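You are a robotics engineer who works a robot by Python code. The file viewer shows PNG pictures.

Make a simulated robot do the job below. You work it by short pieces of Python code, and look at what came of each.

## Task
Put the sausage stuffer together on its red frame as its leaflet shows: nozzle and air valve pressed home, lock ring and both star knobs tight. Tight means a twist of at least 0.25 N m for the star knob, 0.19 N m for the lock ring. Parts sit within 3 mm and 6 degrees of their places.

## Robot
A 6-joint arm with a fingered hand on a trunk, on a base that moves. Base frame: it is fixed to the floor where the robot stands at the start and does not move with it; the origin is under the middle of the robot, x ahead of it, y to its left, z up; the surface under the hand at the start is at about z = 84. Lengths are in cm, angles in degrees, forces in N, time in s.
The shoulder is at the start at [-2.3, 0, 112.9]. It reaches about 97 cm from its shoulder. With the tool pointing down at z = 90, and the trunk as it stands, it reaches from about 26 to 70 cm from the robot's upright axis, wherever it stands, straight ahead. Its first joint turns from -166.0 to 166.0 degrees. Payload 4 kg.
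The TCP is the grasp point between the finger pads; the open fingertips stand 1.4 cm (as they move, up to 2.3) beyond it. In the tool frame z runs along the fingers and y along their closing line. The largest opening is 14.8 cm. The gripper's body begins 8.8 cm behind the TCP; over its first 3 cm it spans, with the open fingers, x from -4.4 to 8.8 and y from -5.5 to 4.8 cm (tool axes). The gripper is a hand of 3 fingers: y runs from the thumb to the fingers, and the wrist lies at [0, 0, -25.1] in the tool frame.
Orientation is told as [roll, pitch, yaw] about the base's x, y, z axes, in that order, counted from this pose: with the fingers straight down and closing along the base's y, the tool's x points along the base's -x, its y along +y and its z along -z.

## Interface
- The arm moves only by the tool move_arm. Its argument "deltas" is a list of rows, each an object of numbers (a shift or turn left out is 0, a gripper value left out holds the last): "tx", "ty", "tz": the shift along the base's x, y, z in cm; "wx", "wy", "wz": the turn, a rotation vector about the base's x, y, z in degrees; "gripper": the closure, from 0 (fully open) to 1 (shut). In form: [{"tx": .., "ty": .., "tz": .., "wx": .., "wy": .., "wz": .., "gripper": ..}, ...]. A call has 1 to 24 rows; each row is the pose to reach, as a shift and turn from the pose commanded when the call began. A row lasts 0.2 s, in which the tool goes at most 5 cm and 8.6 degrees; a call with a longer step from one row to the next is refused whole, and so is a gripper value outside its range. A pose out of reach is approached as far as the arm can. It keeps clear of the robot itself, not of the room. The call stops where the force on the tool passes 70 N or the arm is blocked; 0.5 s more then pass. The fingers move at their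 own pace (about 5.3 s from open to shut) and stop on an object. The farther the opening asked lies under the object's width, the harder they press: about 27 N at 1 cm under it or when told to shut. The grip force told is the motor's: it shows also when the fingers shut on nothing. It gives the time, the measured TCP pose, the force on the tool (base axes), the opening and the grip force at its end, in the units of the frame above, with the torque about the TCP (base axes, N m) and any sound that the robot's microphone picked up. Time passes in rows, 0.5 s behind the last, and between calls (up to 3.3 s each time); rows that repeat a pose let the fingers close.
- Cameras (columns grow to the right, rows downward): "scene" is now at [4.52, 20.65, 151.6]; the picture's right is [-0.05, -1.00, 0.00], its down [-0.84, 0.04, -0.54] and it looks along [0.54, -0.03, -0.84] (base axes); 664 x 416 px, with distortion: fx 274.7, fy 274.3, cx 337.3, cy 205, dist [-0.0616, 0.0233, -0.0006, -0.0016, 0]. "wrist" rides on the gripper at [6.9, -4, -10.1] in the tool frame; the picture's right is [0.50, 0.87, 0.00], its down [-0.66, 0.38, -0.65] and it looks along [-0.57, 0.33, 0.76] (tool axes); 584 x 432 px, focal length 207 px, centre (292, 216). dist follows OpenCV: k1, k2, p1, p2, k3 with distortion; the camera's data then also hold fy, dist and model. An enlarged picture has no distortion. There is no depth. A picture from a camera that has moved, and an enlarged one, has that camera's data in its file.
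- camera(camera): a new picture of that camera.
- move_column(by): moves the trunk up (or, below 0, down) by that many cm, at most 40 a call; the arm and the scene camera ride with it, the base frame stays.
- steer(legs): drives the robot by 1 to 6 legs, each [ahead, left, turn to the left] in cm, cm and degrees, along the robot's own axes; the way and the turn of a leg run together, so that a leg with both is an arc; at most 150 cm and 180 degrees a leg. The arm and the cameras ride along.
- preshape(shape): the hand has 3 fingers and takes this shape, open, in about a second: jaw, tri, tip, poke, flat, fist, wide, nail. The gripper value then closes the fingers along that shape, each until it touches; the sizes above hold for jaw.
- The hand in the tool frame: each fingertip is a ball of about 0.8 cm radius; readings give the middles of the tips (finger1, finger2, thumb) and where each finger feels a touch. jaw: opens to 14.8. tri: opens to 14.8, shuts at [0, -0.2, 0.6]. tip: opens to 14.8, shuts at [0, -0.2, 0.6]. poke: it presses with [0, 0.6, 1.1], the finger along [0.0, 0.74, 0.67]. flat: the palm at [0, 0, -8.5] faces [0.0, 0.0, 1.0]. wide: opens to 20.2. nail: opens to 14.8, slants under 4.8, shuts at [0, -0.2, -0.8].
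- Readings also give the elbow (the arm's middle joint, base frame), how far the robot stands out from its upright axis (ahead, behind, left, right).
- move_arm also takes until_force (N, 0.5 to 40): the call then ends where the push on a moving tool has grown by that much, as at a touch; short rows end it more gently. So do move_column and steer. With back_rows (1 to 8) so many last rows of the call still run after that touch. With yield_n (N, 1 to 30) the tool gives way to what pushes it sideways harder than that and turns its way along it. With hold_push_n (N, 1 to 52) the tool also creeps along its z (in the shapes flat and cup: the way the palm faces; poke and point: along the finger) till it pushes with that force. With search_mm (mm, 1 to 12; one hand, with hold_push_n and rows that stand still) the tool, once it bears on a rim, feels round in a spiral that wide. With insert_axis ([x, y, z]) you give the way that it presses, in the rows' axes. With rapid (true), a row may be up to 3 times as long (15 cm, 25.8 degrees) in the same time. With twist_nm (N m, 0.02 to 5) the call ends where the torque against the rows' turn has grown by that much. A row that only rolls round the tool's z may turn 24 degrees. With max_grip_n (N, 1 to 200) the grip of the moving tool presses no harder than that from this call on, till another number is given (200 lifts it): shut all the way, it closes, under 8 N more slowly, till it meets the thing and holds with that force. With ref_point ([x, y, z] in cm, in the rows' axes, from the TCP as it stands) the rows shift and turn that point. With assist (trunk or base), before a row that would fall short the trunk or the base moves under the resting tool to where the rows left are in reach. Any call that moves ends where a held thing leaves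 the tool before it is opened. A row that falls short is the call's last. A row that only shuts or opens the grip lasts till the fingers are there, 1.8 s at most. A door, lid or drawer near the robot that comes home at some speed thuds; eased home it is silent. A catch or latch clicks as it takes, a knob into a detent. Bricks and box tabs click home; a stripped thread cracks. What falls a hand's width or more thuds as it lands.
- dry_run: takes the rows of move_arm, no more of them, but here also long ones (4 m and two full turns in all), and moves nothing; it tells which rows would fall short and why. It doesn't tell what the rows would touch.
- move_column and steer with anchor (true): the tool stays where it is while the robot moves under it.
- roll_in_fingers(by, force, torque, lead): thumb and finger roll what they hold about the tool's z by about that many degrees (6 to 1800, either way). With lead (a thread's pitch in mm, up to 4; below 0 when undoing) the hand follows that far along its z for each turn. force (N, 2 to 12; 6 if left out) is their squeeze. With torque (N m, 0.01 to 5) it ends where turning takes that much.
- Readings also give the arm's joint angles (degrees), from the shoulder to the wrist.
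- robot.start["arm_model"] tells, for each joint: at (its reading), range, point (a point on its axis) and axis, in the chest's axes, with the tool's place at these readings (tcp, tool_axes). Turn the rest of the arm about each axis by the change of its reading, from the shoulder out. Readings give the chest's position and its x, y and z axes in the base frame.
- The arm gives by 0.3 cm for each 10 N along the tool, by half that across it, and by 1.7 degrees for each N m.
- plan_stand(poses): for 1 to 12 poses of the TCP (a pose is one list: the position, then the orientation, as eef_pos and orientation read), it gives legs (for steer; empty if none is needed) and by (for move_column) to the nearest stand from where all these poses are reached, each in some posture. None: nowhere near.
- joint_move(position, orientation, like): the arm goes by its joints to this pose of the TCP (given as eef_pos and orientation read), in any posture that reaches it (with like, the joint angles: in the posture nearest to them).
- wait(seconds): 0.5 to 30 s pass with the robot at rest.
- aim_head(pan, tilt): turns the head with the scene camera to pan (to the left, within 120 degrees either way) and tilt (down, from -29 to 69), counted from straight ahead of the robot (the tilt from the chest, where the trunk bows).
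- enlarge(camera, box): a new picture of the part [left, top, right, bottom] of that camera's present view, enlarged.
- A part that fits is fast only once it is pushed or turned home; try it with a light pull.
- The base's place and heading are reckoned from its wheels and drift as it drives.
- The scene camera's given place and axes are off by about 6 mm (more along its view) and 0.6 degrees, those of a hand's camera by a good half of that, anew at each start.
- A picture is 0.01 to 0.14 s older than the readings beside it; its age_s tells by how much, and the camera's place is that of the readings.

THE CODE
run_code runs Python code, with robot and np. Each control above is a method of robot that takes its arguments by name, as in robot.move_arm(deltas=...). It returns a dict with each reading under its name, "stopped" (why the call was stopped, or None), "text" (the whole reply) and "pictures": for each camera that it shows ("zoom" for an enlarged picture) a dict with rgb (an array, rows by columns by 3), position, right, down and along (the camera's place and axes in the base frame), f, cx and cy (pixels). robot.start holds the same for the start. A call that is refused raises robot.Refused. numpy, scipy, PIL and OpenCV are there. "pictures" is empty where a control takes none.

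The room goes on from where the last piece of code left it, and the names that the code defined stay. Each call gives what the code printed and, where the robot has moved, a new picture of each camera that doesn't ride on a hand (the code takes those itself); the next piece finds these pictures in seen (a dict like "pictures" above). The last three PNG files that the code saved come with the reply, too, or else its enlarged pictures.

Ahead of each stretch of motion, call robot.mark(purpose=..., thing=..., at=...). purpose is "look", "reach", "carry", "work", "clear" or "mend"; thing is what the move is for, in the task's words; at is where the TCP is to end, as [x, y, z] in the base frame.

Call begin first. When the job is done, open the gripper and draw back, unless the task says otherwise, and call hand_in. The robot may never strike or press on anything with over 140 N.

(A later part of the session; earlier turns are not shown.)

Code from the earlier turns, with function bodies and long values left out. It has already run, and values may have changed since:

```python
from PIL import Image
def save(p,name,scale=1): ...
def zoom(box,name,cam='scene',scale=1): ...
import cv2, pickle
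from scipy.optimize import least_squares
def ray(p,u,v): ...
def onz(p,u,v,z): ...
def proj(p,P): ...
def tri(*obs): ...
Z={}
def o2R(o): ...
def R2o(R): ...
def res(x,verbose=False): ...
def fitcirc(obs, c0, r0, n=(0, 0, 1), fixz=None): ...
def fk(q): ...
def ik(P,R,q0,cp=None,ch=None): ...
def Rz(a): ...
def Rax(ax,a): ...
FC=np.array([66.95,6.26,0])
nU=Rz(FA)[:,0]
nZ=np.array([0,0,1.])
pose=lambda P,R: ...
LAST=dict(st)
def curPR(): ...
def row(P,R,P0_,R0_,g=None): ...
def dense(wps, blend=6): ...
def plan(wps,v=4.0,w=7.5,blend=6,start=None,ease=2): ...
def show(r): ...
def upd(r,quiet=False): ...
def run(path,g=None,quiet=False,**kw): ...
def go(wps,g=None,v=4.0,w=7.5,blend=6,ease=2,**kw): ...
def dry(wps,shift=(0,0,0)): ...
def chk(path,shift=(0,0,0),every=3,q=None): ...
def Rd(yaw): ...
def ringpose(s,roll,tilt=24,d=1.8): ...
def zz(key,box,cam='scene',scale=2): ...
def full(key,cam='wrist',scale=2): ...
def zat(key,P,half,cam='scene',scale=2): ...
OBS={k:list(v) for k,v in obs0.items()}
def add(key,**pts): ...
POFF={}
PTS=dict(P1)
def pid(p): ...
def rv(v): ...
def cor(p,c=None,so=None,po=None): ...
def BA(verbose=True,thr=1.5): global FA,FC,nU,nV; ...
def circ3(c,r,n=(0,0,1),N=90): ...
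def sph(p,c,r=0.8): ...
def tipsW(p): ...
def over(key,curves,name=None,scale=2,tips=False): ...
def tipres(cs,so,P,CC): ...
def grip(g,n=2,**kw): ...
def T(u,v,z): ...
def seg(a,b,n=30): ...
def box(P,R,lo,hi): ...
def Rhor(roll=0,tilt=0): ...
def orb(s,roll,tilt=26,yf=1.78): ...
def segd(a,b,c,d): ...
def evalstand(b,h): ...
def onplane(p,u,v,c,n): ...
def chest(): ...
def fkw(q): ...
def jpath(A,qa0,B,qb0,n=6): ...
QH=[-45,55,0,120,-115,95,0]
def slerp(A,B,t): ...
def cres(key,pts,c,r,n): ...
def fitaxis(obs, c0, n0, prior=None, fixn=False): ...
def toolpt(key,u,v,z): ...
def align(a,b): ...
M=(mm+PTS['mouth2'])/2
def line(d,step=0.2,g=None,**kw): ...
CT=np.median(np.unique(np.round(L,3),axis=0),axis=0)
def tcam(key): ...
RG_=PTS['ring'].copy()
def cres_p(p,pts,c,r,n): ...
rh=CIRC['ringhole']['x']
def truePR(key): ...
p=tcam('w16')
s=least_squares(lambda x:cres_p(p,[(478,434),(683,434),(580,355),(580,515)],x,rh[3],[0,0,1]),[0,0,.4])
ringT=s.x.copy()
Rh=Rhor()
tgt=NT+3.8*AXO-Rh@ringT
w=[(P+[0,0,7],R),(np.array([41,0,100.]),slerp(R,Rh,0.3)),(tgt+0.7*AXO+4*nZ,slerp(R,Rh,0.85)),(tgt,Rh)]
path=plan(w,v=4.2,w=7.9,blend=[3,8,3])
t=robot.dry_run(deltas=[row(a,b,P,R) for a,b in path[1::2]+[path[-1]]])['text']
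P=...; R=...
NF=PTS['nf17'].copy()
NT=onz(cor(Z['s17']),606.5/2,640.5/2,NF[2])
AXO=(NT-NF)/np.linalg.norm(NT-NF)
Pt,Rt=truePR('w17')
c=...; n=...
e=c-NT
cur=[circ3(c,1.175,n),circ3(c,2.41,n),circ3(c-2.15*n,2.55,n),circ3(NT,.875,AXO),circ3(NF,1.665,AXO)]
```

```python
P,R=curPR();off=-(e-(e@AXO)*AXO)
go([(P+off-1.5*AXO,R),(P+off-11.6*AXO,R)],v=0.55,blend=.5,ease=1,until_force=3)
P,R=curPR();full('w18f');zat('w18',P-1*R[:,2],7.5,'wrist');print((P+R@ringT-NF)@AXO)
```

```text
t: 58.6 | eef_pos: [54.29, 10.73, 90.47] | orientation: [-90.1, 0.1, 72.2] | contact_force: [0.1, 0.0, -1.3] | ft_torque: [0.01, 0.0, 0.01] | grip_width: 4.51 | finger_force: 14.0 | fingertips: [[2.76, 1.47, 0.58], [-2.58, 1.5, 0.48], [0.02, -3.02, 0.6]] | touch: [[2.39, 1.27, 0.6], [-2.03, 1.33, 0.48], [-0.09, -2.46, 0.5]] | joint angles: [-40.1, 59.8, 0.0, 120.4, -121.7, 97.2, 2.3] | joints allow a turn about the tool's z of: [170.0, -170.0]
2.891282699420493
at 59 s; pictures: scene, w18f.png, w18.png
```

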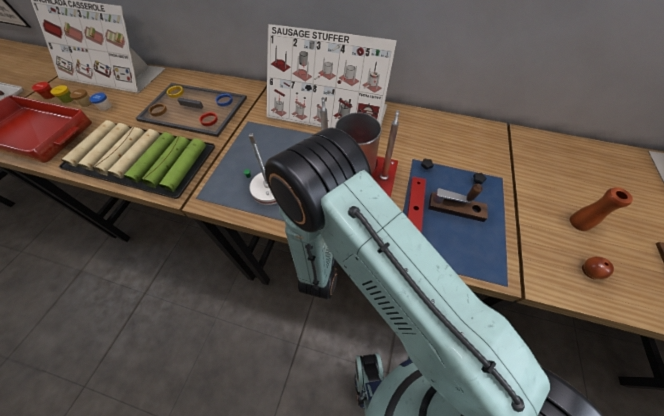

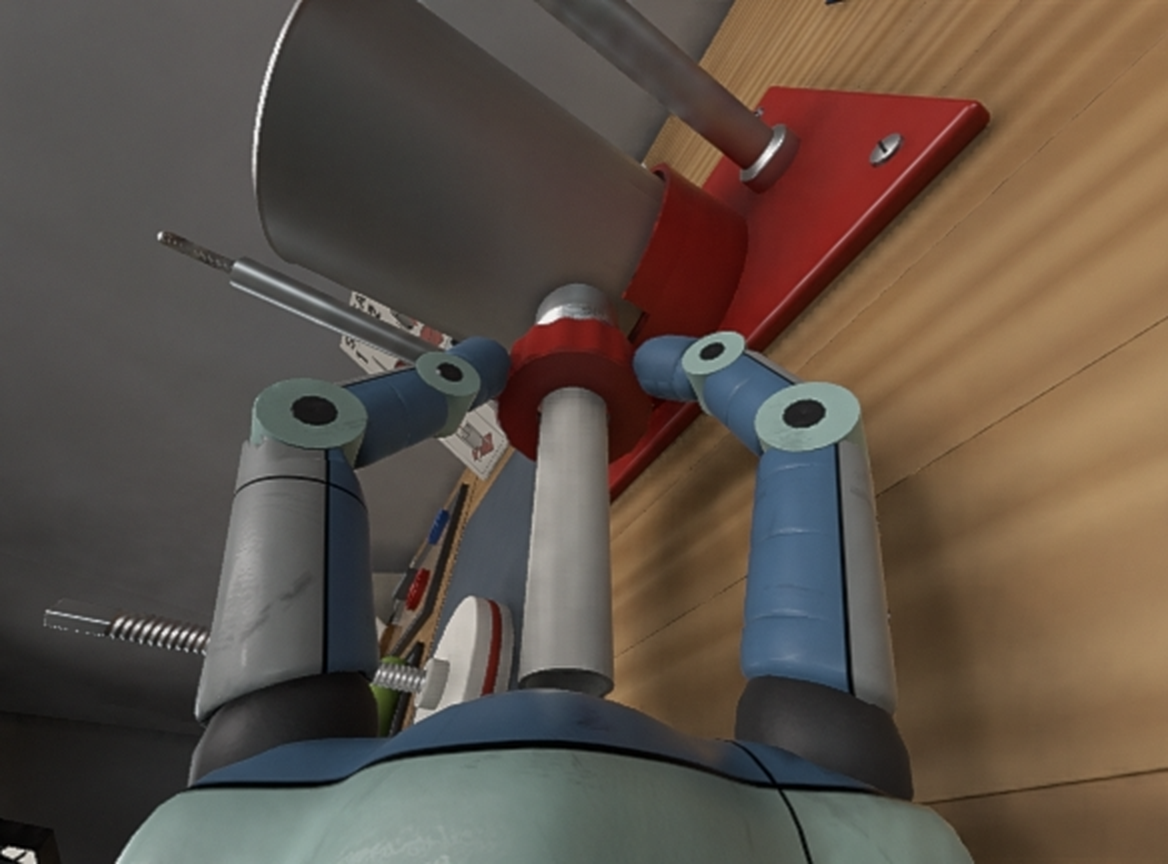

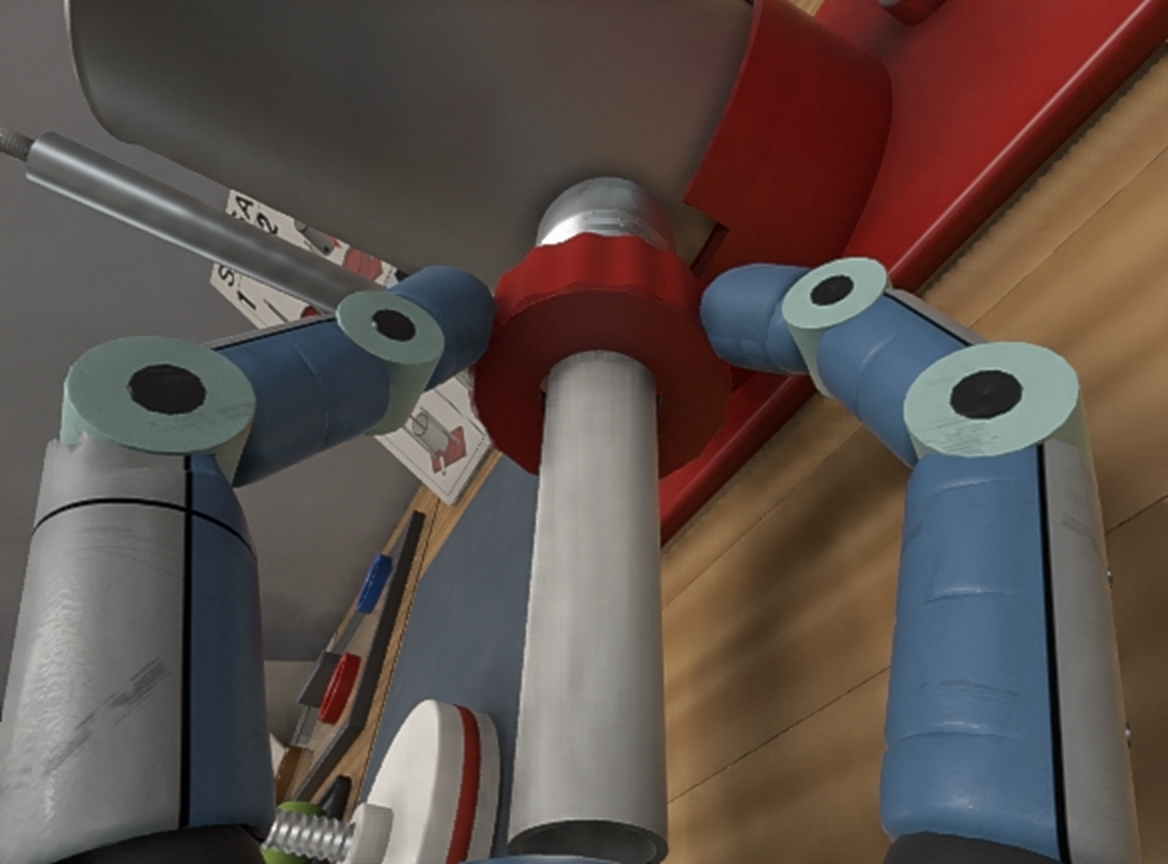

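```python
zat('w18b',P+R@ringT,2.9,'wrist')
p=tcam('w18b')
im=(np.clip((Z['w18b']['rgb']/255.)**0.55,0,1)*255).astype(np.uint8);Image.fromarray(im).resize((1168,864),Image.LANCZOS).save('w18b.png')
add('w18f',screwFR=(886,150),studL=(161,237))
BA(False);Pt,Rt=truePR('w18b');print(Pt,P,POFF[pid(Z['w18b'])]);print(Rt.T@(NF-Pt),Rt.T@(NT-Pt),ringT)
c=Pt+Rt@ringT
cur=[circ3(c,1.175,AXO),circ3(c,2.41,AXO),circ3(c-2.0*AXO,2.5,AXO),circ3(NT,.875,AXO),circ3(NF+2.9*AXO,1.0,AXO),circ3(NF-3.4*AXO,1.76,AXO)]
over('w18',cur)
```

```text
big s1_right blkFL [-1.559 -0.523]
   big w1_plate matR_BL [1.584 0.136]
   big w1_right blkFL [ 0.46  -1.727]
   big w6z valve [-0.643  1.887]
   big w_cyl studL [0.77  2.182]
   big w_cyl shoulderR [0.394 1.589]
cost 56.31789428907298 
scene [-0.247 -0.52   0.231  0.195 -0.279  0.094] [0.068 0.065 0.07  0.093 0.091 0.096] 
wrist [ 0.313  0.169 -0.317  0.409 -0.018  0.001] [0.059 0.064 0.071 0.042 0.035 0.056] 
stands {2: array([0., 0., 0.]), 0: array([0.156, 0.388, 0.267]), 1: array([0.119, 0.005, 0.16 ])}
cylrim [79.176 32.114 98.896  6.1  ]
cupin [66.401  7.027 89.097  6.301]
rim6 [ 66.513   7.031 102.637   6.11 ]
ringhole [ 35.638 -23.614  86.151   1.177]
FC [66.444  7.022  0.   ] FA -18.373041096600943
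[54.313 10.729 90.335] [54.29 10.73 90.47] [ 0.019 -0.001  0.001  0.002 -0.038 -0.033]
[0.013 0.089 3.121] [ 0.056  0.064 -7.561] [-0.122  0.245  0.252]
at 59 s; pictures: w18b.png, w18_o.png
```

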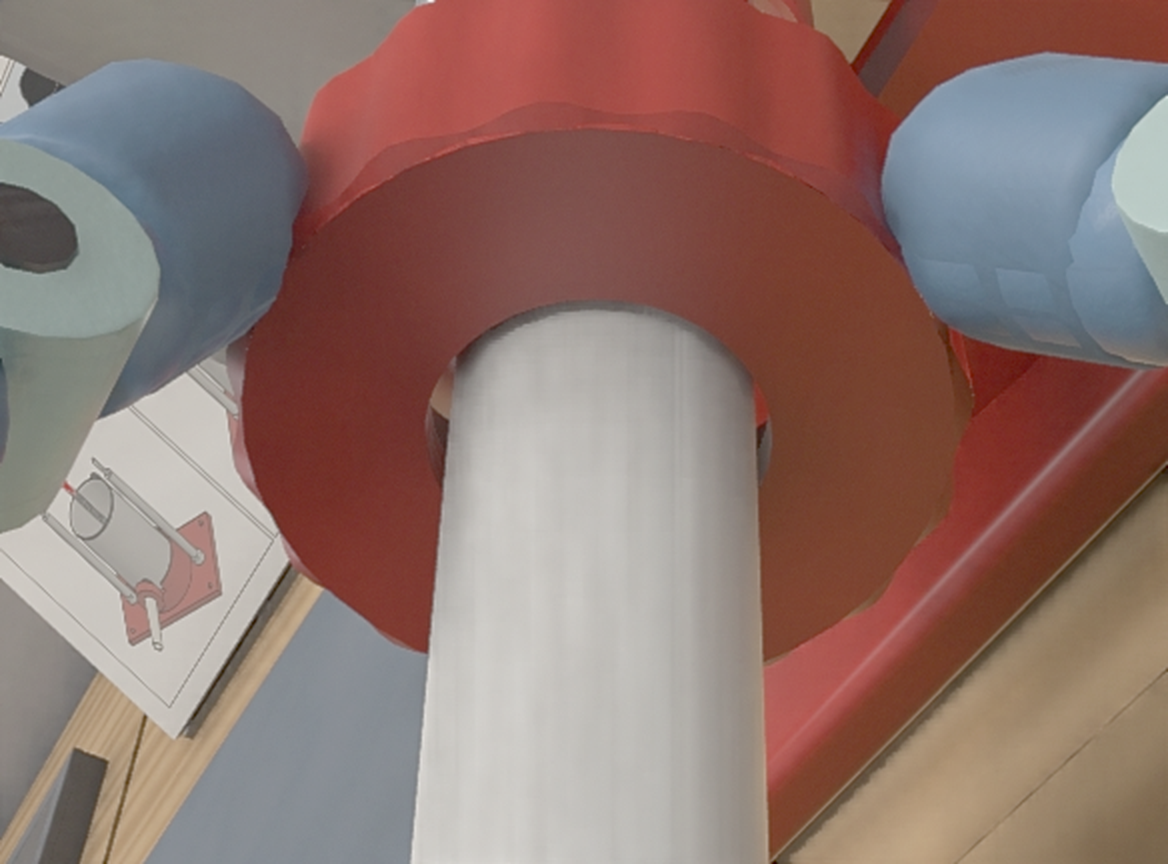

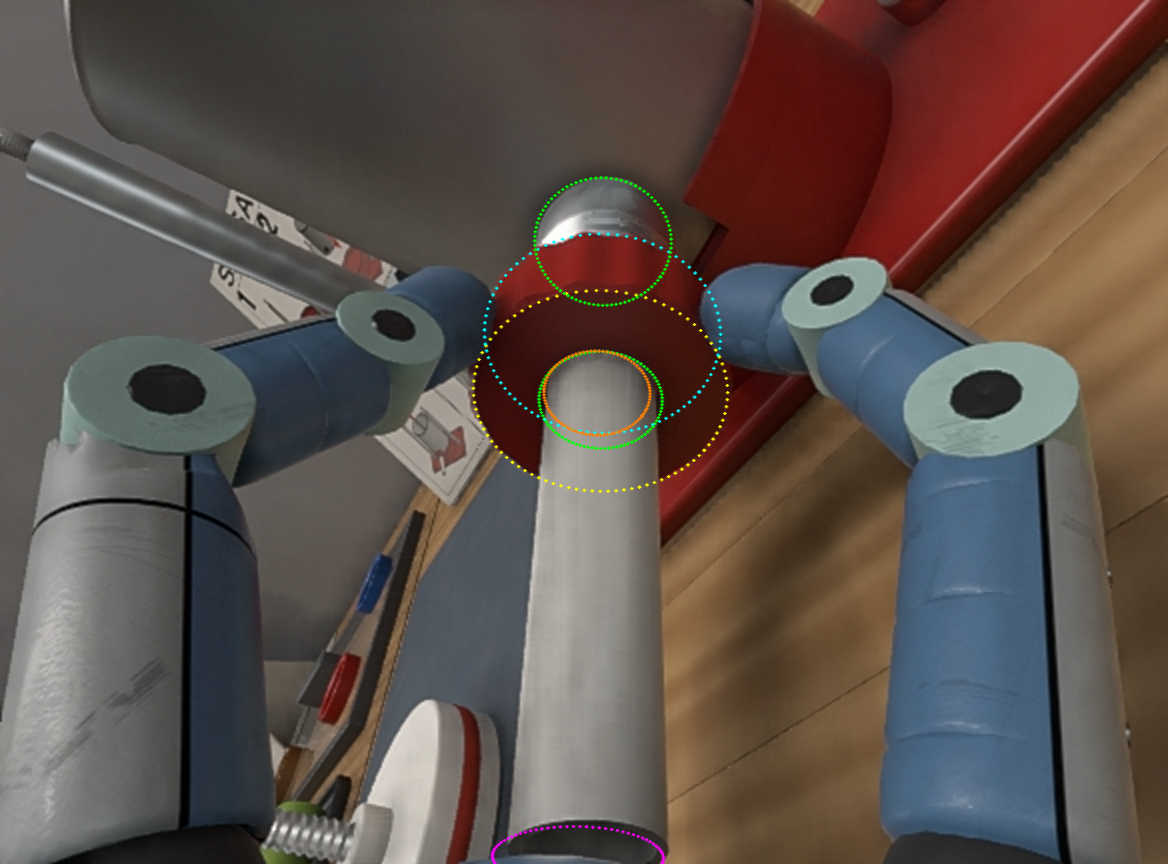

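```python
P,R=curPR();off=R@[0.09,-0.04,0]
go([(P+off-0.5*AXO,R),(P+off-2.2*AXO,R)],v=0.16,blend=.1,ease=0,until_force=3)
P,R=curPR();full('w19f');zat('w19',P-1*R[:,2],9,'wrist');print((P+R@ringT-NF)@AXO,R.T@LAST['contact_force'])
zat('w19b',P-8*R[:,2],2.5,'wrist')
```

```text
t: 61.5 | eef_pos: [55.48, 10.13, 90.5] | orientation: [-90.2, 0.2, 72.1] | contact_force: [-1.9, 0.3, -1.6] | ft_torque: [0.0, -0.07, -0.01] | grip_width: 4.52 | finger_force: 13.7 | fingertips: [[2.59, 1.54, 0.66], [-2.58, 1.5, 0.48], [0.02, -3.02, 0.6]] | touch: [[2.26, 1.17, 0.6], [-2.19, 1.39, 0.43], [-0.08, -2.55, 0.48]] | joint angles: [-38.2, 59.5, 0.0, 119.5, -123.8, 96.7, 1.3] | joints allow a turn about the tool's z of: [170.0, -170.0] | stopped in row 12: the force on the tool changed by as much as was asked; the commanded pose now lies on the row's line, as far along as the tool got
STOPPED stopped in row 12: the force on the tool changed by as much as was asked; the commanded pose now lies on the row's line, as far along as the tool got
1.5747050636793811 [ 0.293  1.594 -1.906]
at 61 s; pictures: scene, w19f.png, w19.png, w19b.png
```

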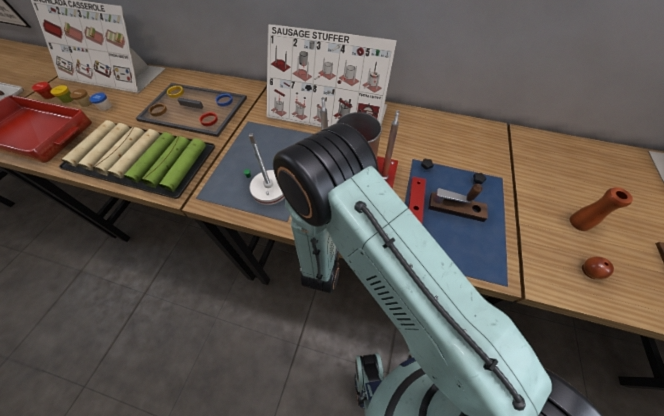

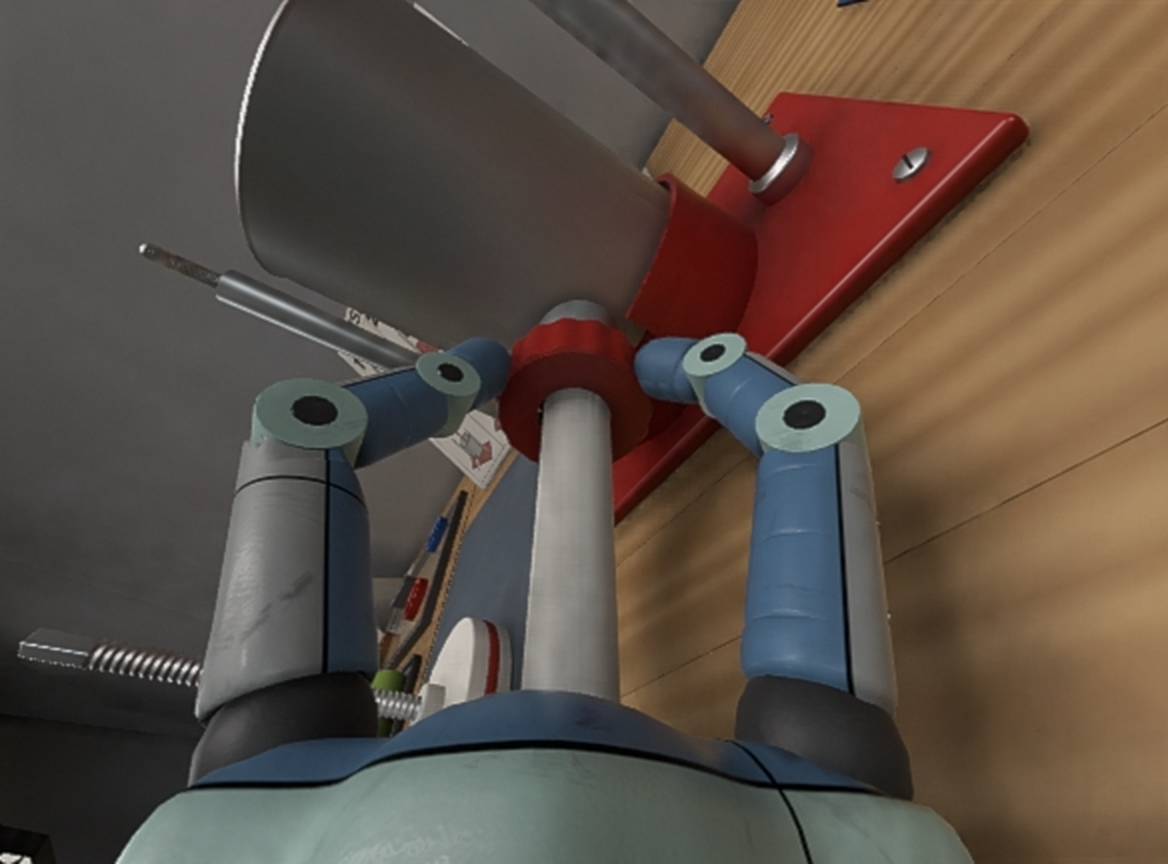

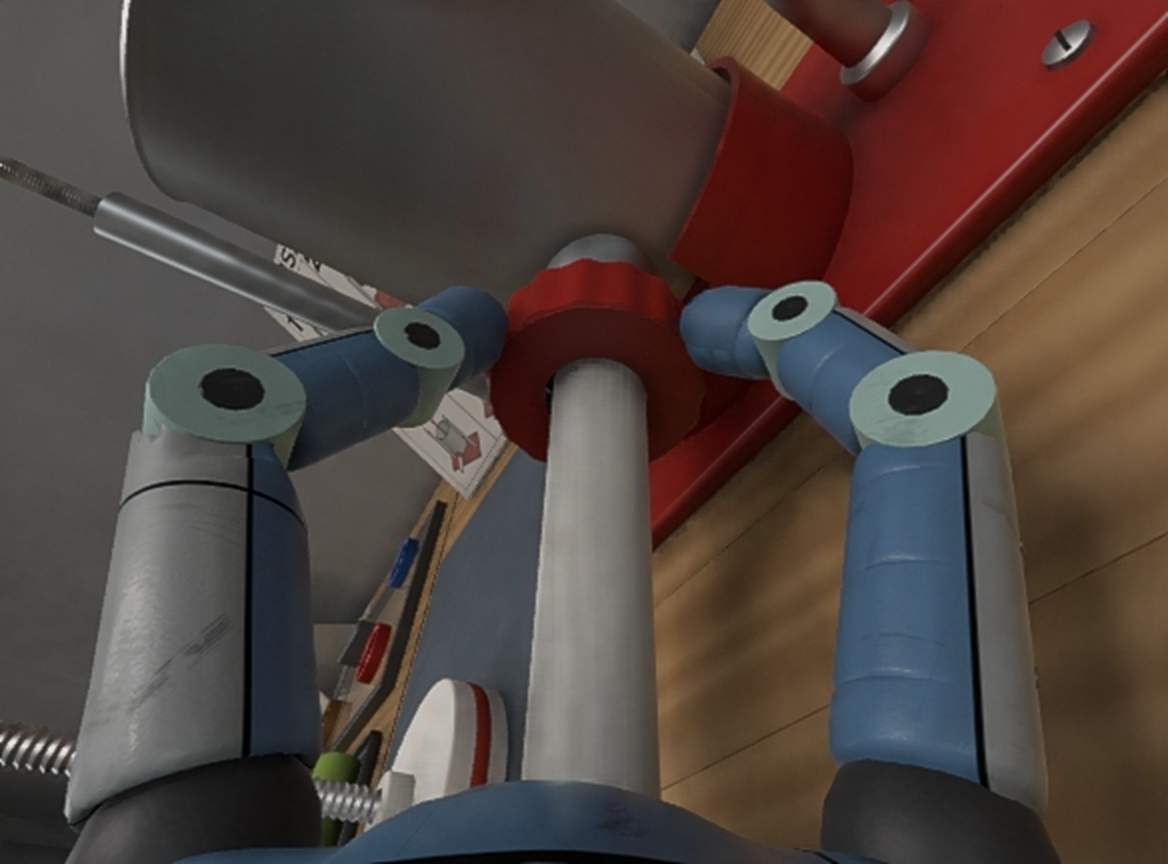

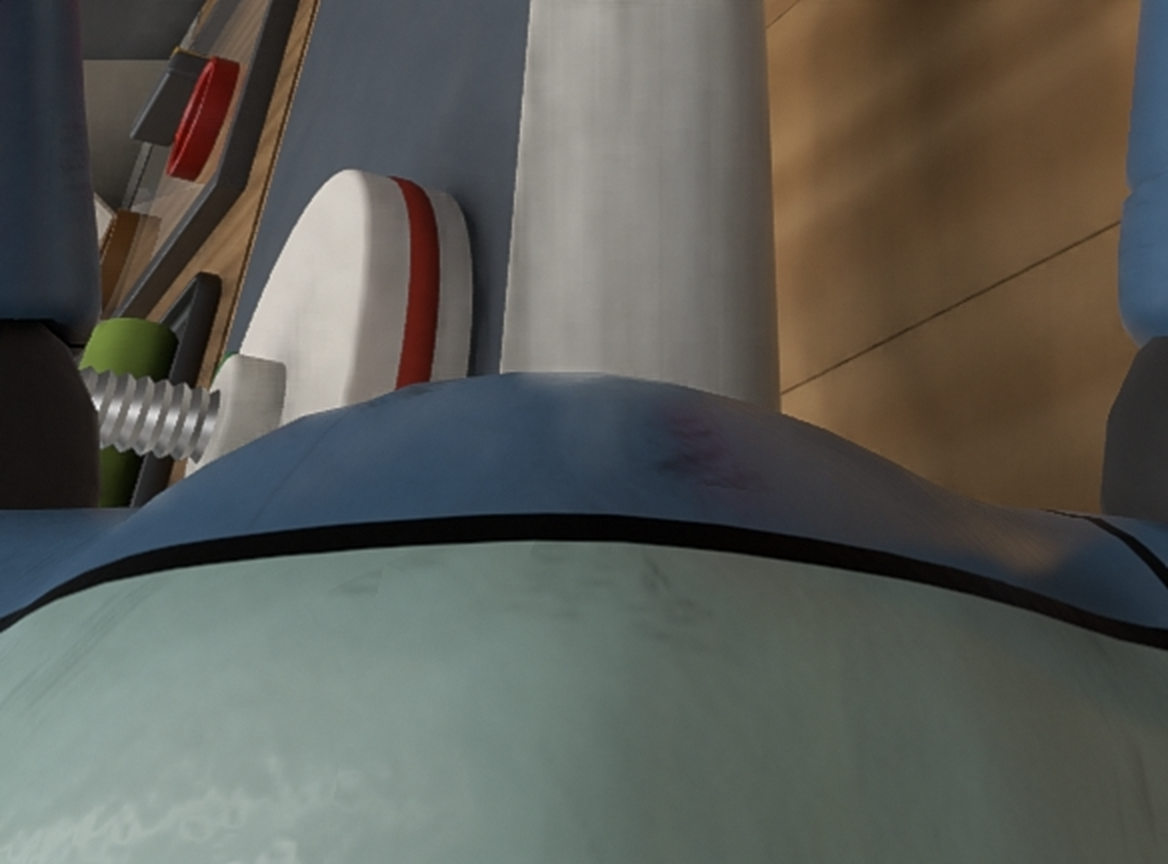

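```python
def handpts(rs):
    out=[]
    for r,a in zip(rs,(30,150,270)):
        d=np.array([np.cos(np.radians(a)),np.sin(np.radians(a)),0]);X=[0.8,1.5,3.77,8.2]
        ch=[(3.4,-9.3,1.15),(np.interp(r,X,[4.6,4.9,5.8,6.6]),np.interp(r,X,[-4.2,-4.3,-4.5,-4.9]),1.25),(np.interp(r,X,[2.5,3.1,5.0,8.0]),np.interp(r,X,[-.85,-.95,-1.23,-1.6]),1.0),(r,.6,.8)]
        for A_,B_ in zip(ch[:-1],ch[1:]):
            for q in np.linspace(A_,B_,6): out.append(np.r_[d*q[0]+[0,0,q[1]],q[2]])
    return np.array(out)
def dcyl(X,a,n,L,r):
    t=(X-a)@n;rad=np.linalg.norm(X-a-t[:,None]*n,axis=1)-r;ax=np.maximum(-t,t-L)
    return np.where((rad<0)&(ax<0),np.maximum(rad,ax),np.hypot(np.maximum(rad,0),np.maximum(ax,0)))
def clear(P,R,rs,sf):
    H=handpts(rs);X=P+H[:,:3]@R.T;r=H[:,3];o={}
    o['ring']=(dcyl(X,NF+(sf-2.0)*AXO,AXO,2.0,2.52)-r).min()
    o['noz']=(dcyl(X,NF,AXO,10.68,1.0)-r).min()
    o['cyl']=(np.minimum(dcyl(X,FC+87.8*nZ,nZ,15,6.1),dcyl(X,FC+84*nZ,nZ,5.15,6.75))-r).min()
    fl=np.where((X-FC)@nU>-9.3,84.8,83.95);o['table']=min((X[:,2]-r-fl).min(),(P+R@[6.9,-4,-10.6])[2]-2.3-83.95,(P+R@[0,0,-10])[2]-5-83.95)
    N=np.vstack([circ3(NF+s*AXO,0.88,AXO,24) for s in np.linspace(8,10.68,12)]);Nt=(N-P)@R
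    q=np.maximum(np.array([-4.4,-4.8,-13.6])-Nt,Nt-[4.4,4.8,-8.8]);o['palm']=np.where((q<0).all(1),q.max(1),np.linalg.norm(np.maximum(q,0),axis=1)).min()
    return {k:round(float(v),2) for k,v in o.items()}
OFFT=np.array([-0.1,0.2,0])  # where the fingers' middle appears in the wrist camera's tool frame
def orb(s,roll,tilt=25,y0=1.65):
    R=Rhor(roll,tilt);return NF+s*AXO-R@(np.array([0,y0,0.6])+OFFT*0.5),R
sf=1.6
for t in np.linspace(0,1,11):
    s=sf-0.35+0.9*np.sin(np.pi*t)**0.7 if 0<t<1 else sf-0.35
    a=orb(s,-50*t,25*t,1.65*t);print(round(t,1),clear(*a,[4.2]*3,sf))
for ro in (-55,-50,-25,0,25,50,55):
    print(ro,'tight open',clear(*orb(0.1,ro),[4.2]*3,0.4),'shut',clear(*orb(0.1,ro),[3.52,3.52,1.7],0.4),np.round(ik(*orb(0.1,ro),QH,*chest())[0]))
```

```text
0.0 {'ring': 0.79, 'noz': 1.2, 'cyl': 3.79, 'table': 1.4, 'palm': -0.03}
0.1 {'ring': 0.71, 'noz': 1.11, 'cyl': 4.11, 'table': 2.03, 'palm': 0.34}
0.2 {'ring': 0.69, 'noz': 1.1, 'cyl': 4.14, 'table': 2.16, 'palm': 0.55}
0.3 {'ring': 0.7, 'noz': 1.16, 'cyl': 4.11, 'table': 2.15, 'palm': 0.71}
0.4 {'ring': 0.7, 'noz': 1.22, 'cyl': 4.02, 'table': 2.15, 'palm': 0.82}
0.5 {'ring': 0.68, 'noz': 1.32, 'cyl': 3.87, 'table': 2.15, 'palm': 0.88}
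0.6 {'ring': 0.63, 'noz': 1.49, 'cyl': 3.67, 'table': 2.14, 'palm': 0.9}
0.7 {'ring': 0.54, 'noz': 1.73, 'cyl': 3.43, 'table': 2.08, 'palm': 0.88}
0.8 {'ring': 0.43, 'noz': 1.84, 'cyl': 3.13, 'table': 2.0, 'palm': 0.82}
0.9 {'ring': 0.33, 'noz': 1.82, 'cyl': 2.78, 'table': 1.91, 'palm': 0.72}
1.0 {'ring': 0.28, 'noz': 1.8, 'cyl': 2.28, 'table': 1.82, 'palm': 0.5}
-55 tight open {'ring': 0.28, 'noz': 1.8, 'cyl': 1.4, 'table': 1.55, 'palm': 0.33} shut {'ring': -0.32, 'noz': 1.2, 'cyl': 1.64, 'table': 1.71, 'palm': 0.33} [-41.  53.   0. 105. -97.  78. -75.]
-50 tight open {'ring': 0.28, 'noz': 1.8, 'cyl': 1.25, 'table': 1.82, 'palm': 0.33} shut {'ring': -0.32, 'noz': 1.2, 'cyl': 1.59, 'table': 2.05, 'palm': 0.33} [-41.  51.   0. 107. -98.  76. -70.]
-25 tight open {'ring': 0.28, 'noz': 1.8, 'cyl': 0.54, 'table': 3.37, 'palm': 0.33} shut {'ring': -0.32, 'noz': 1.2, 'cyl': 1.38, 'table': 3.73, 'palm': 0.33} [ -39.   44.    0.  116. -107.   67.  -43.]
0 tight open {'ring': 0.28, 'noz': 1.8, 'cyl': 0.25, 'table': 5.19, 'palm': 0.34} shut {'ring': -0.32, 'noz': 1.2, 'cyl': 1.31, 'table': 5.48, 'palm': 0.34} [ -35.   40.    0.  125. -123.   63.  -11.]
25 tight open {'ring': 0.28, 'noz': 1.8, 'cyl': 0.67, 'table': 3.33, 'palm': 0.33} shut {'ring': -0.32, 'noz': 1.2, 'cyl': 1.45, 'table': 3.69, 'palm': 0.33} [ -29.   40.    0.  131. -143.   68.   23.]
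50 tight open {'ring': 0.28, 'noz': 1.8, 'cyl': 1.46, 'table': 1.74, 'palm': 0.33} shut {'ring': -0.32, 'noz': 1.2, 'cyl': 1.71, 'table': 1.97, 'palm': 0.33} [ -24.   45.    0.  134. -158.   81.   52.]
55 tight open {'ring': 0.28, 'noz': 1.8, 'cyl': 1.61, 'table': 1.47, 'palm': 0.33} shut {'ring': -0.32, 'noz': 1.2, 'cyl': 1.76, 'table': 1.63, 'palm': 0.33} [ -23.   47.    0.  134. -160.   84.   58.]
at 61 s; pictures: none, as the robot has not moved
```

```python
print(clear(*orb(0.1,-75),[4.3]*3,0.4),clear(*orb(1.3,-75),[4.3]*3,1.6))
P,R=curPR()
robot.mark(purpose='reach',thing='lock ring',at=[float(x) for x in orb(1.25,-75)[0]])
upd(robot.move_arm(deltas=[row(P+0.08*AXO-0.08*nZ,R,P,R,0.53)]*4))
zat('w20',P+1*R[:,2],4,'wrist')
```

```text
{'ring': 0.37, 'noz': 1.89, 'cyl': 1.85, 'table': 0.45, 'palm': 0.33} {'ring': 0.37, 'noz': 1.89, 'cyl': 2.85, 'table': 0.45, 'palm': 0.54}
t: 62.5 | eef_pos: [55.44, 10.15, 90.48] | orientation: [-90.2, 0.1, 72.1] | contact_force: [-0.7, -0.1, 0.0] | mean force: [-0.98, 0.28, -0.61] | ft_torque: [-0.03, -0.01, -0.01] | grip_width: 6.94 | finger_force: 0.1 | fingertips: [[3.66, 2.11, 0.59], [-3.69, 2.15, 0.63], [0.08, -4.26, 0.52]] | joint angles: [-38.3, 59.5, 0.0, 119.6, -123.7, 96.7, 1.3] | joints allow a turn about the tool's z of: [170.0, -170.0]
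at 63 s; pictures: scene, w20.png
```

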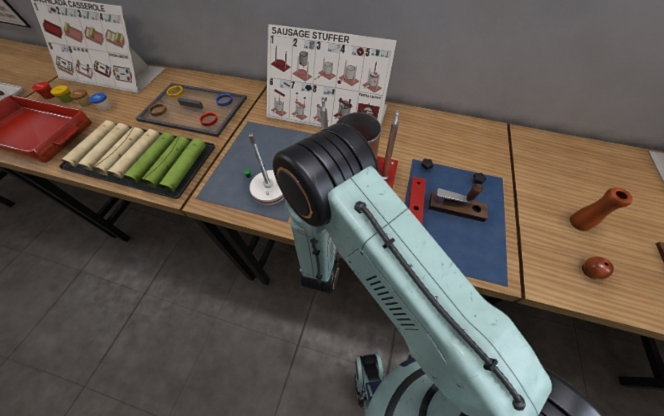

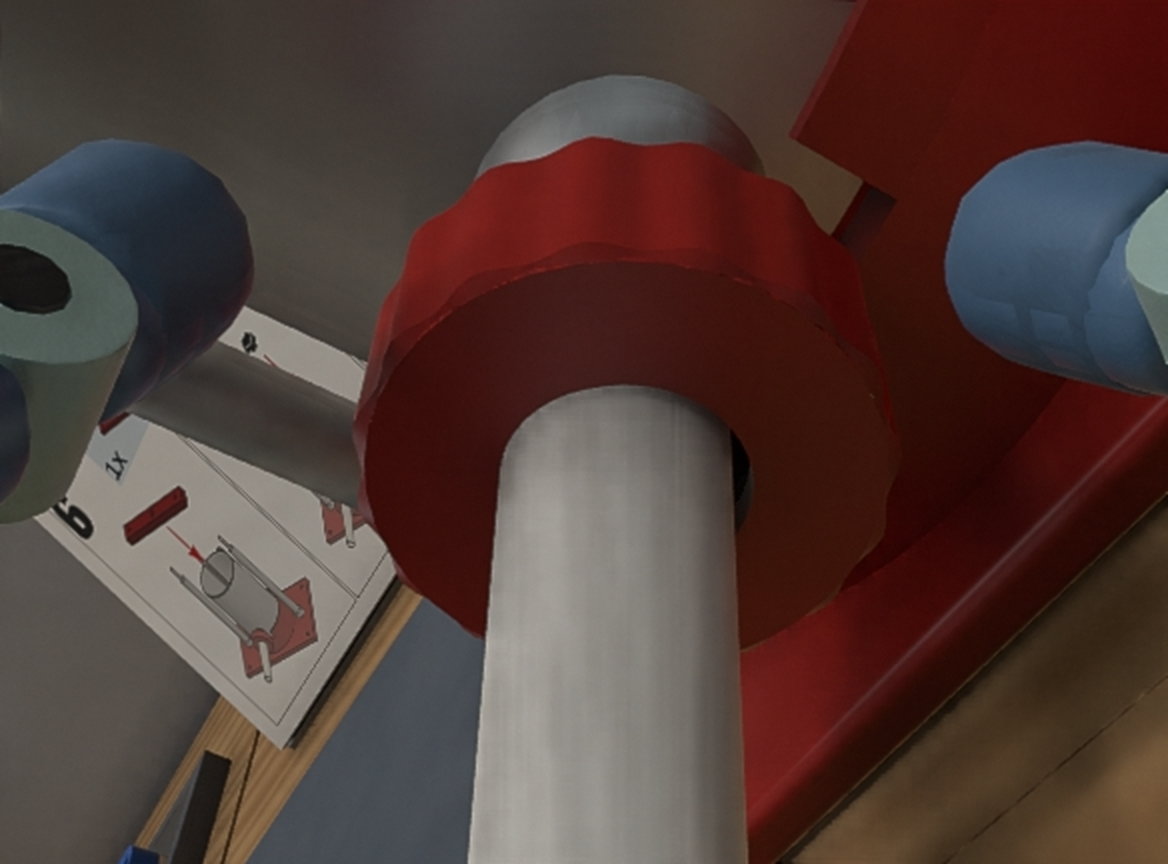

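```python
sf=1.6;RL=-68
w=[orb(sf-0.35+(0.9*np.sin(np.pi*t)**0.7 if t<1 else 0),RL*t,25*t,1.65*t) for t in np.linspace(0,1,11)[1:]]
go(w,w=6.5,blend=0)
P,R=curPR();full('w21f');zat('w21',NF+1*AXO,4.5,'wrist');zat('s21',NF,9)
```

```text
t: 65.4 | eef_pos: [56.89, 11.75, 90.93] | orientation: [-64.8, 67.9, 72.4] | contact_force: [-0.4, 0.4, -0.6] | ft_torque: [0.01, 0.0, 0.0] | grip_width: 6.94 | finger_force: 0.1 | fingertips: [[3.66, 2.11, 0.59], [-3.71, 2.13, 0.59], [0.08, -4.26, 0.52]] | joint angles: [-43.1, 56.9, 0.0, 101.4, -94.2, 84.4, -86.6] | joints allow a turn about the tool's z of: [250.0, -80.0]
at 65 s; pictures: scene, w21f.png, w21.png, s21.png
```

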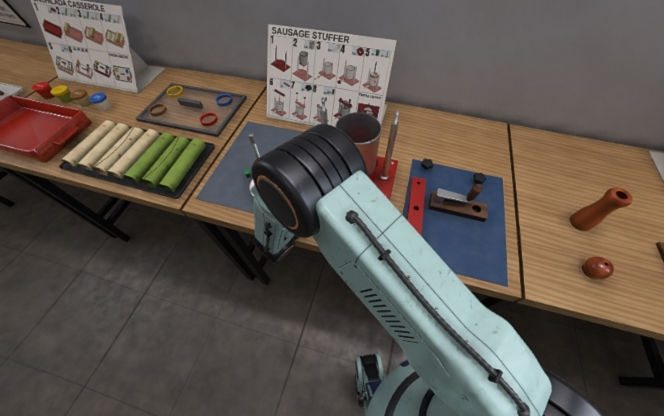

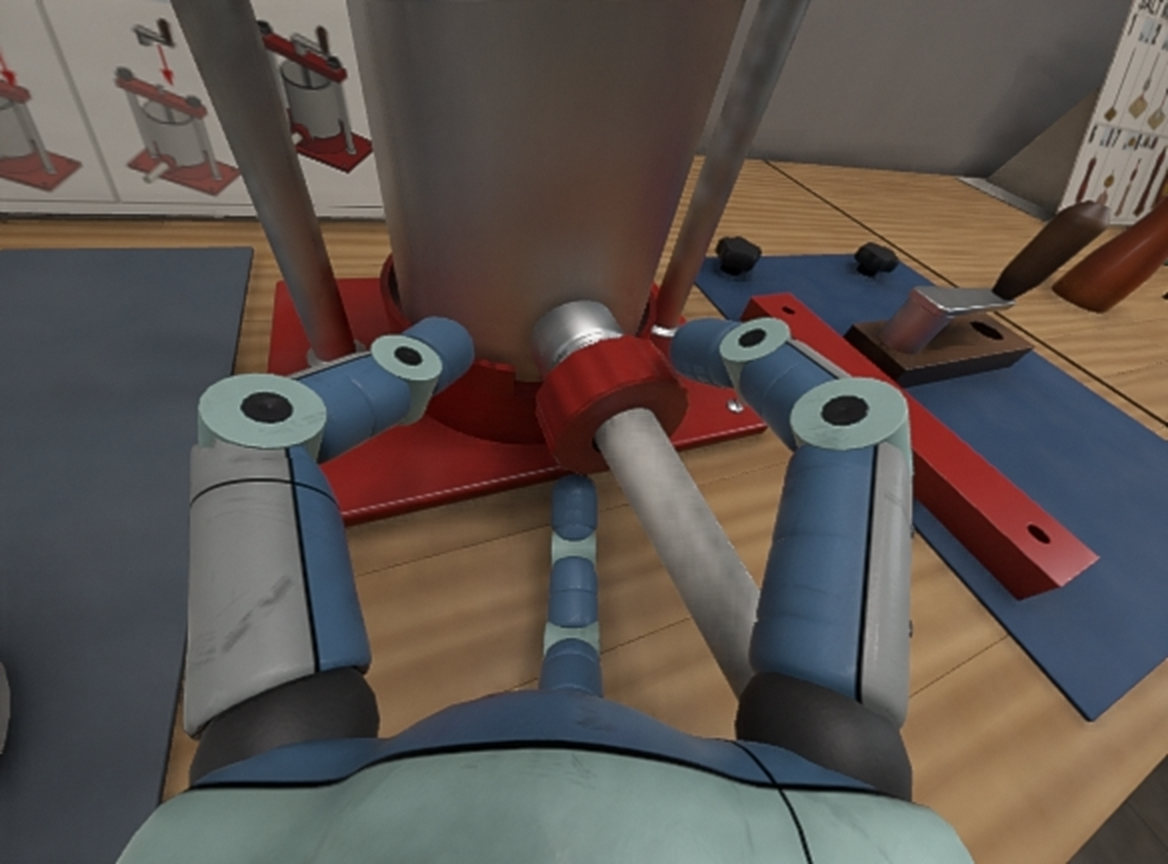

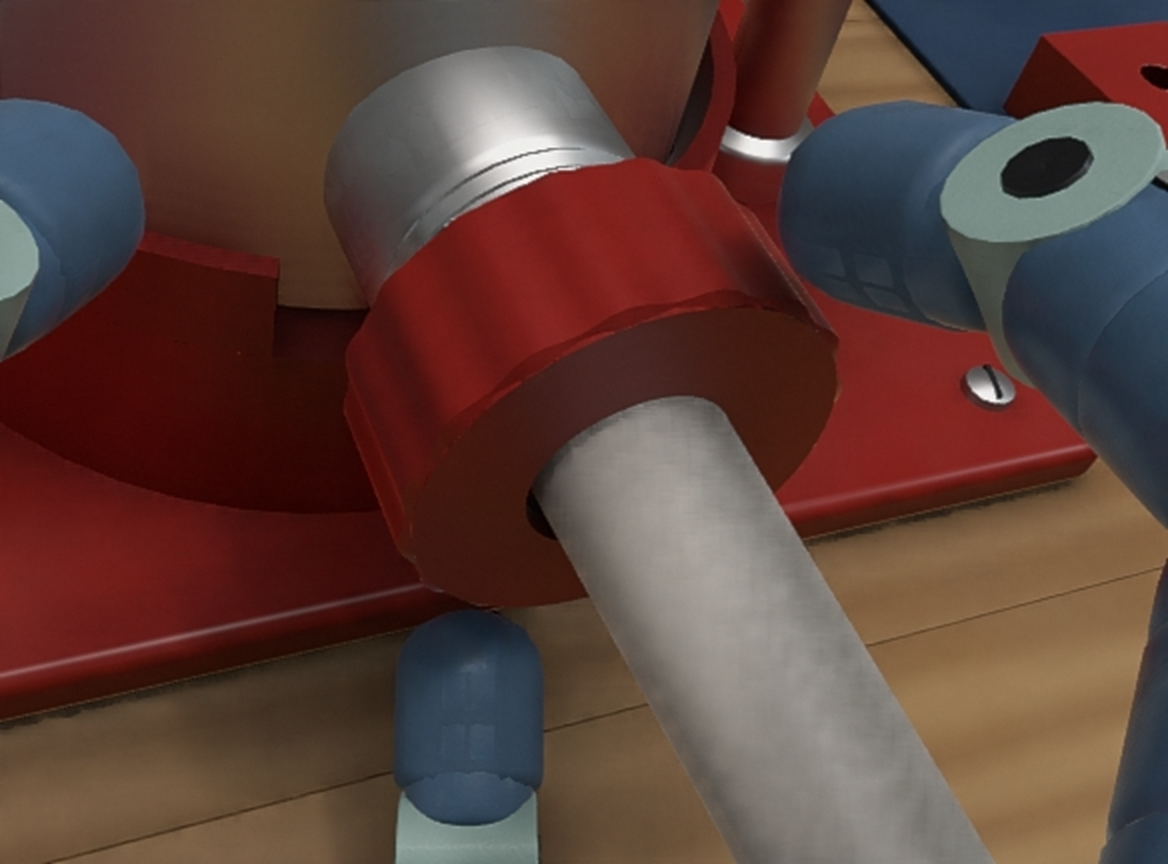

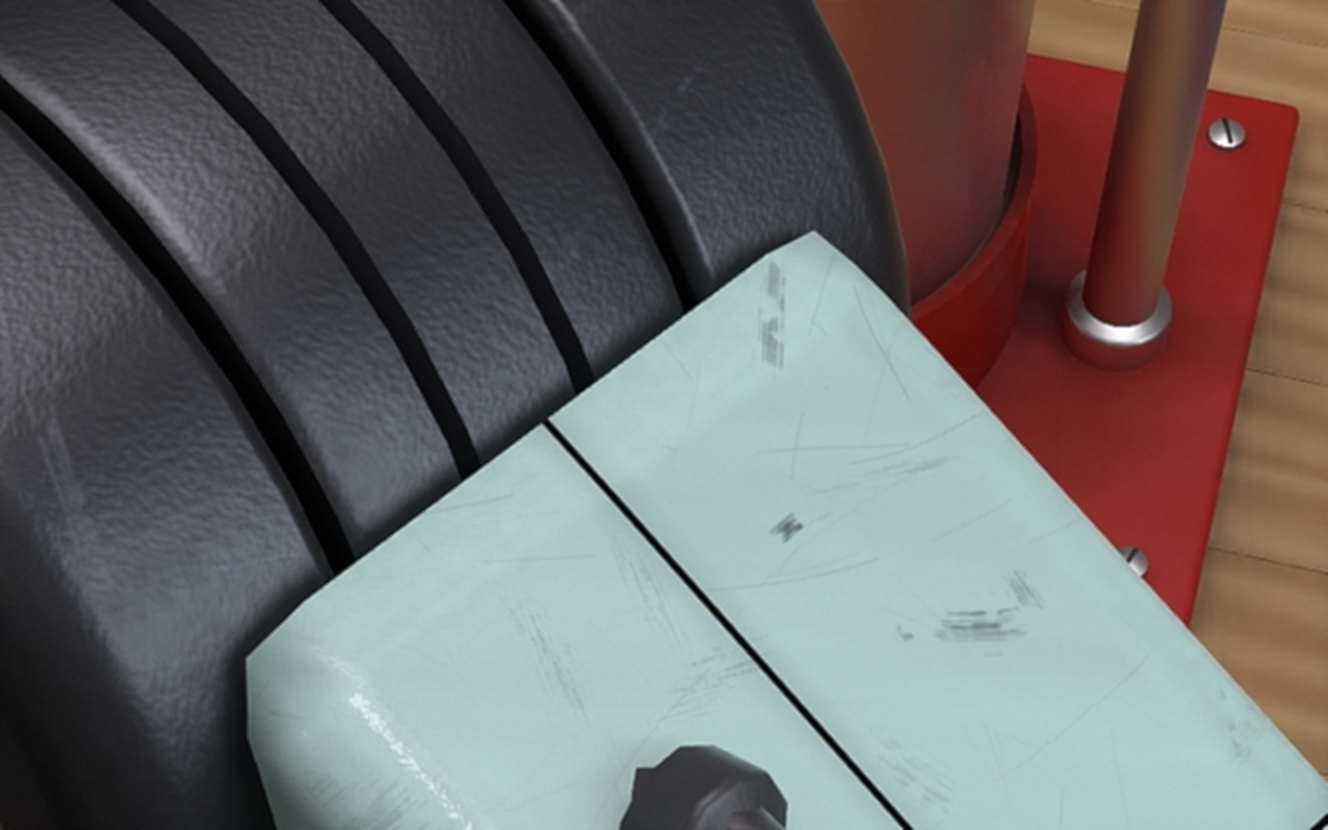

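```python
def ringfit(key,outer,hole):
    P,R=Z[key]['eef'];p=tcam(key);a=R.T@AXO
    s=least_squares(lambda x:np.r_[cres_p(p,outer,x,2.41,a),cres_p(p,hole,x,1.175,a)],[0,1.8,.3]);c=s.x
    e=np.cross([1,0,0],a);e/=np.linalg.norm(e)
    print('ring front in tool',c,np.round(s.fun,1),'world s',(P+R@c-NF)@AXO,(P+R@c-NF)@np.cross(nZ,-AXO),(P+R@c-NF)[2])
    return c,a
c,a=ringfit('w21',[(410,540),(837,375),(600,337),(720,307),(500,606),(470,420)],[(527,505),(680,395),(590,425)])
for t in ([3.05,1.76,.6],[-3.05,1.76,.6],[0,-1.7,.6]):
    d=np.array(t)-c;print('depth',-d@a,'rad',np.linalg.norm(d-(d@a)*a))
over('w21',[circ3(NF+1.6*AXO,2.41,AXO),circ3(NF-0.4*AXO,2.5,AXO),circ3(NF-3.4*AXO,1.76,AXO),circ3(NF+4*AXO,1.0,AXO),PTS['screwFR']],tips=True)
```

```text
ring front in tool [-0.069  2.16   0.655] [ 1.2  1.  -0.9 -1.6 -1.6  1.4 -0.7  0.2 -0.1] world s 1.300735374255743 -0.2627302450422982 -0.22815126486256077
depth 0.12146944354748741 rad 3.1427232318081892
depth 0.1190388206177964 rad 3.005745246815284
depth 1.5903775113078613 rad 3.5179646245546787
at 65 s; pictures: w21_o.png
```

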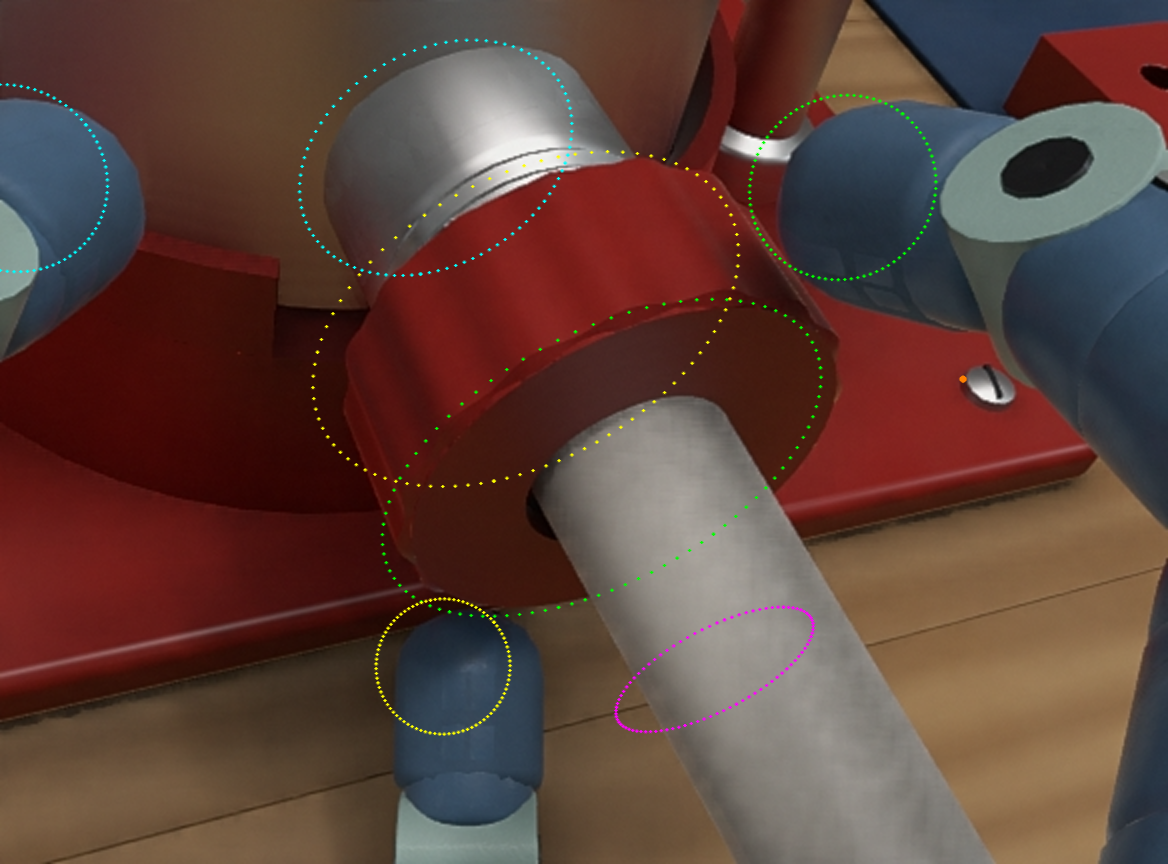

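```python
def overT(key,curvesW=(),curvesT=(),tips=True,gamma=1,PR=None):
    P,R=PR or Z[key]['eef'];p=tcam(key);im=cv2.resize(p['rgb'],None,fx=2,fy=2,interpolation=cv2.INTER_CUBIC)
    im=(np.clip((im/255.)**gamma,0,1)*255).astype(np.uint8)
    cs=[(np.atleast_2d(c)-P)@R for c in curvesW]+[np.atleast_2d(c) for c in curvesT]+([sph(p,c) for c in Z[key]['tips']] if tips else [])
    cols=[(0,255,0),(255,255,0),(0,255,255),(255,0,255),(255,128,0)]
    for i,c in enumerate(cs):
        c=c[(c-p['position'])@p['along']>0.5]
        if len(c)==0: continue
        uv=proj(p,c)*2-0.5
        for q in uv:
            if np.abs(q).max()<5000: cv2.circle(im,tuple(np.round(q*16).astype(int).tolist()),16 if len(uv)>1 else 48,cols[i%5],-1,cv2.LINE_AA,4)
    Image.fromarray(im).save(key+'_o.png')
for k in ('w15','w16','w17','w18','w19','w20','w21'):
    p=Z[k];P_,R_=p['eef'];print(k,R_.T@(p['position']-P_)-CT[:3])
print(orb(1.25,RL)[0],P)
overT('w21',[circ3(NF+1.5*AXO,2.41,AXO),circ3(NF-0.5*AXO,2.5,AXO),circ3(NF-3.4*AXO,1.76,AXO),circ3(NF+4*AXO,1.0,AXO),PTS['screwFR']])
```

```text
w15 [-0.108 -0.061 -0.037]
w16 [-0.119 -0.176 -0.011]
w17 [-0.116  0.017  0.077]
w18 [-0.069  0.16   0.01 ]
w19 [0.038 0.035 0.066]
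w20 [0.041 0.013 0.069]
w21 [-0.017  0.163 -0.012]
[56.787 11.685 90.99 ] [56.89 11.75 90.93]
at 65 s; pictures: w21_o.png
```

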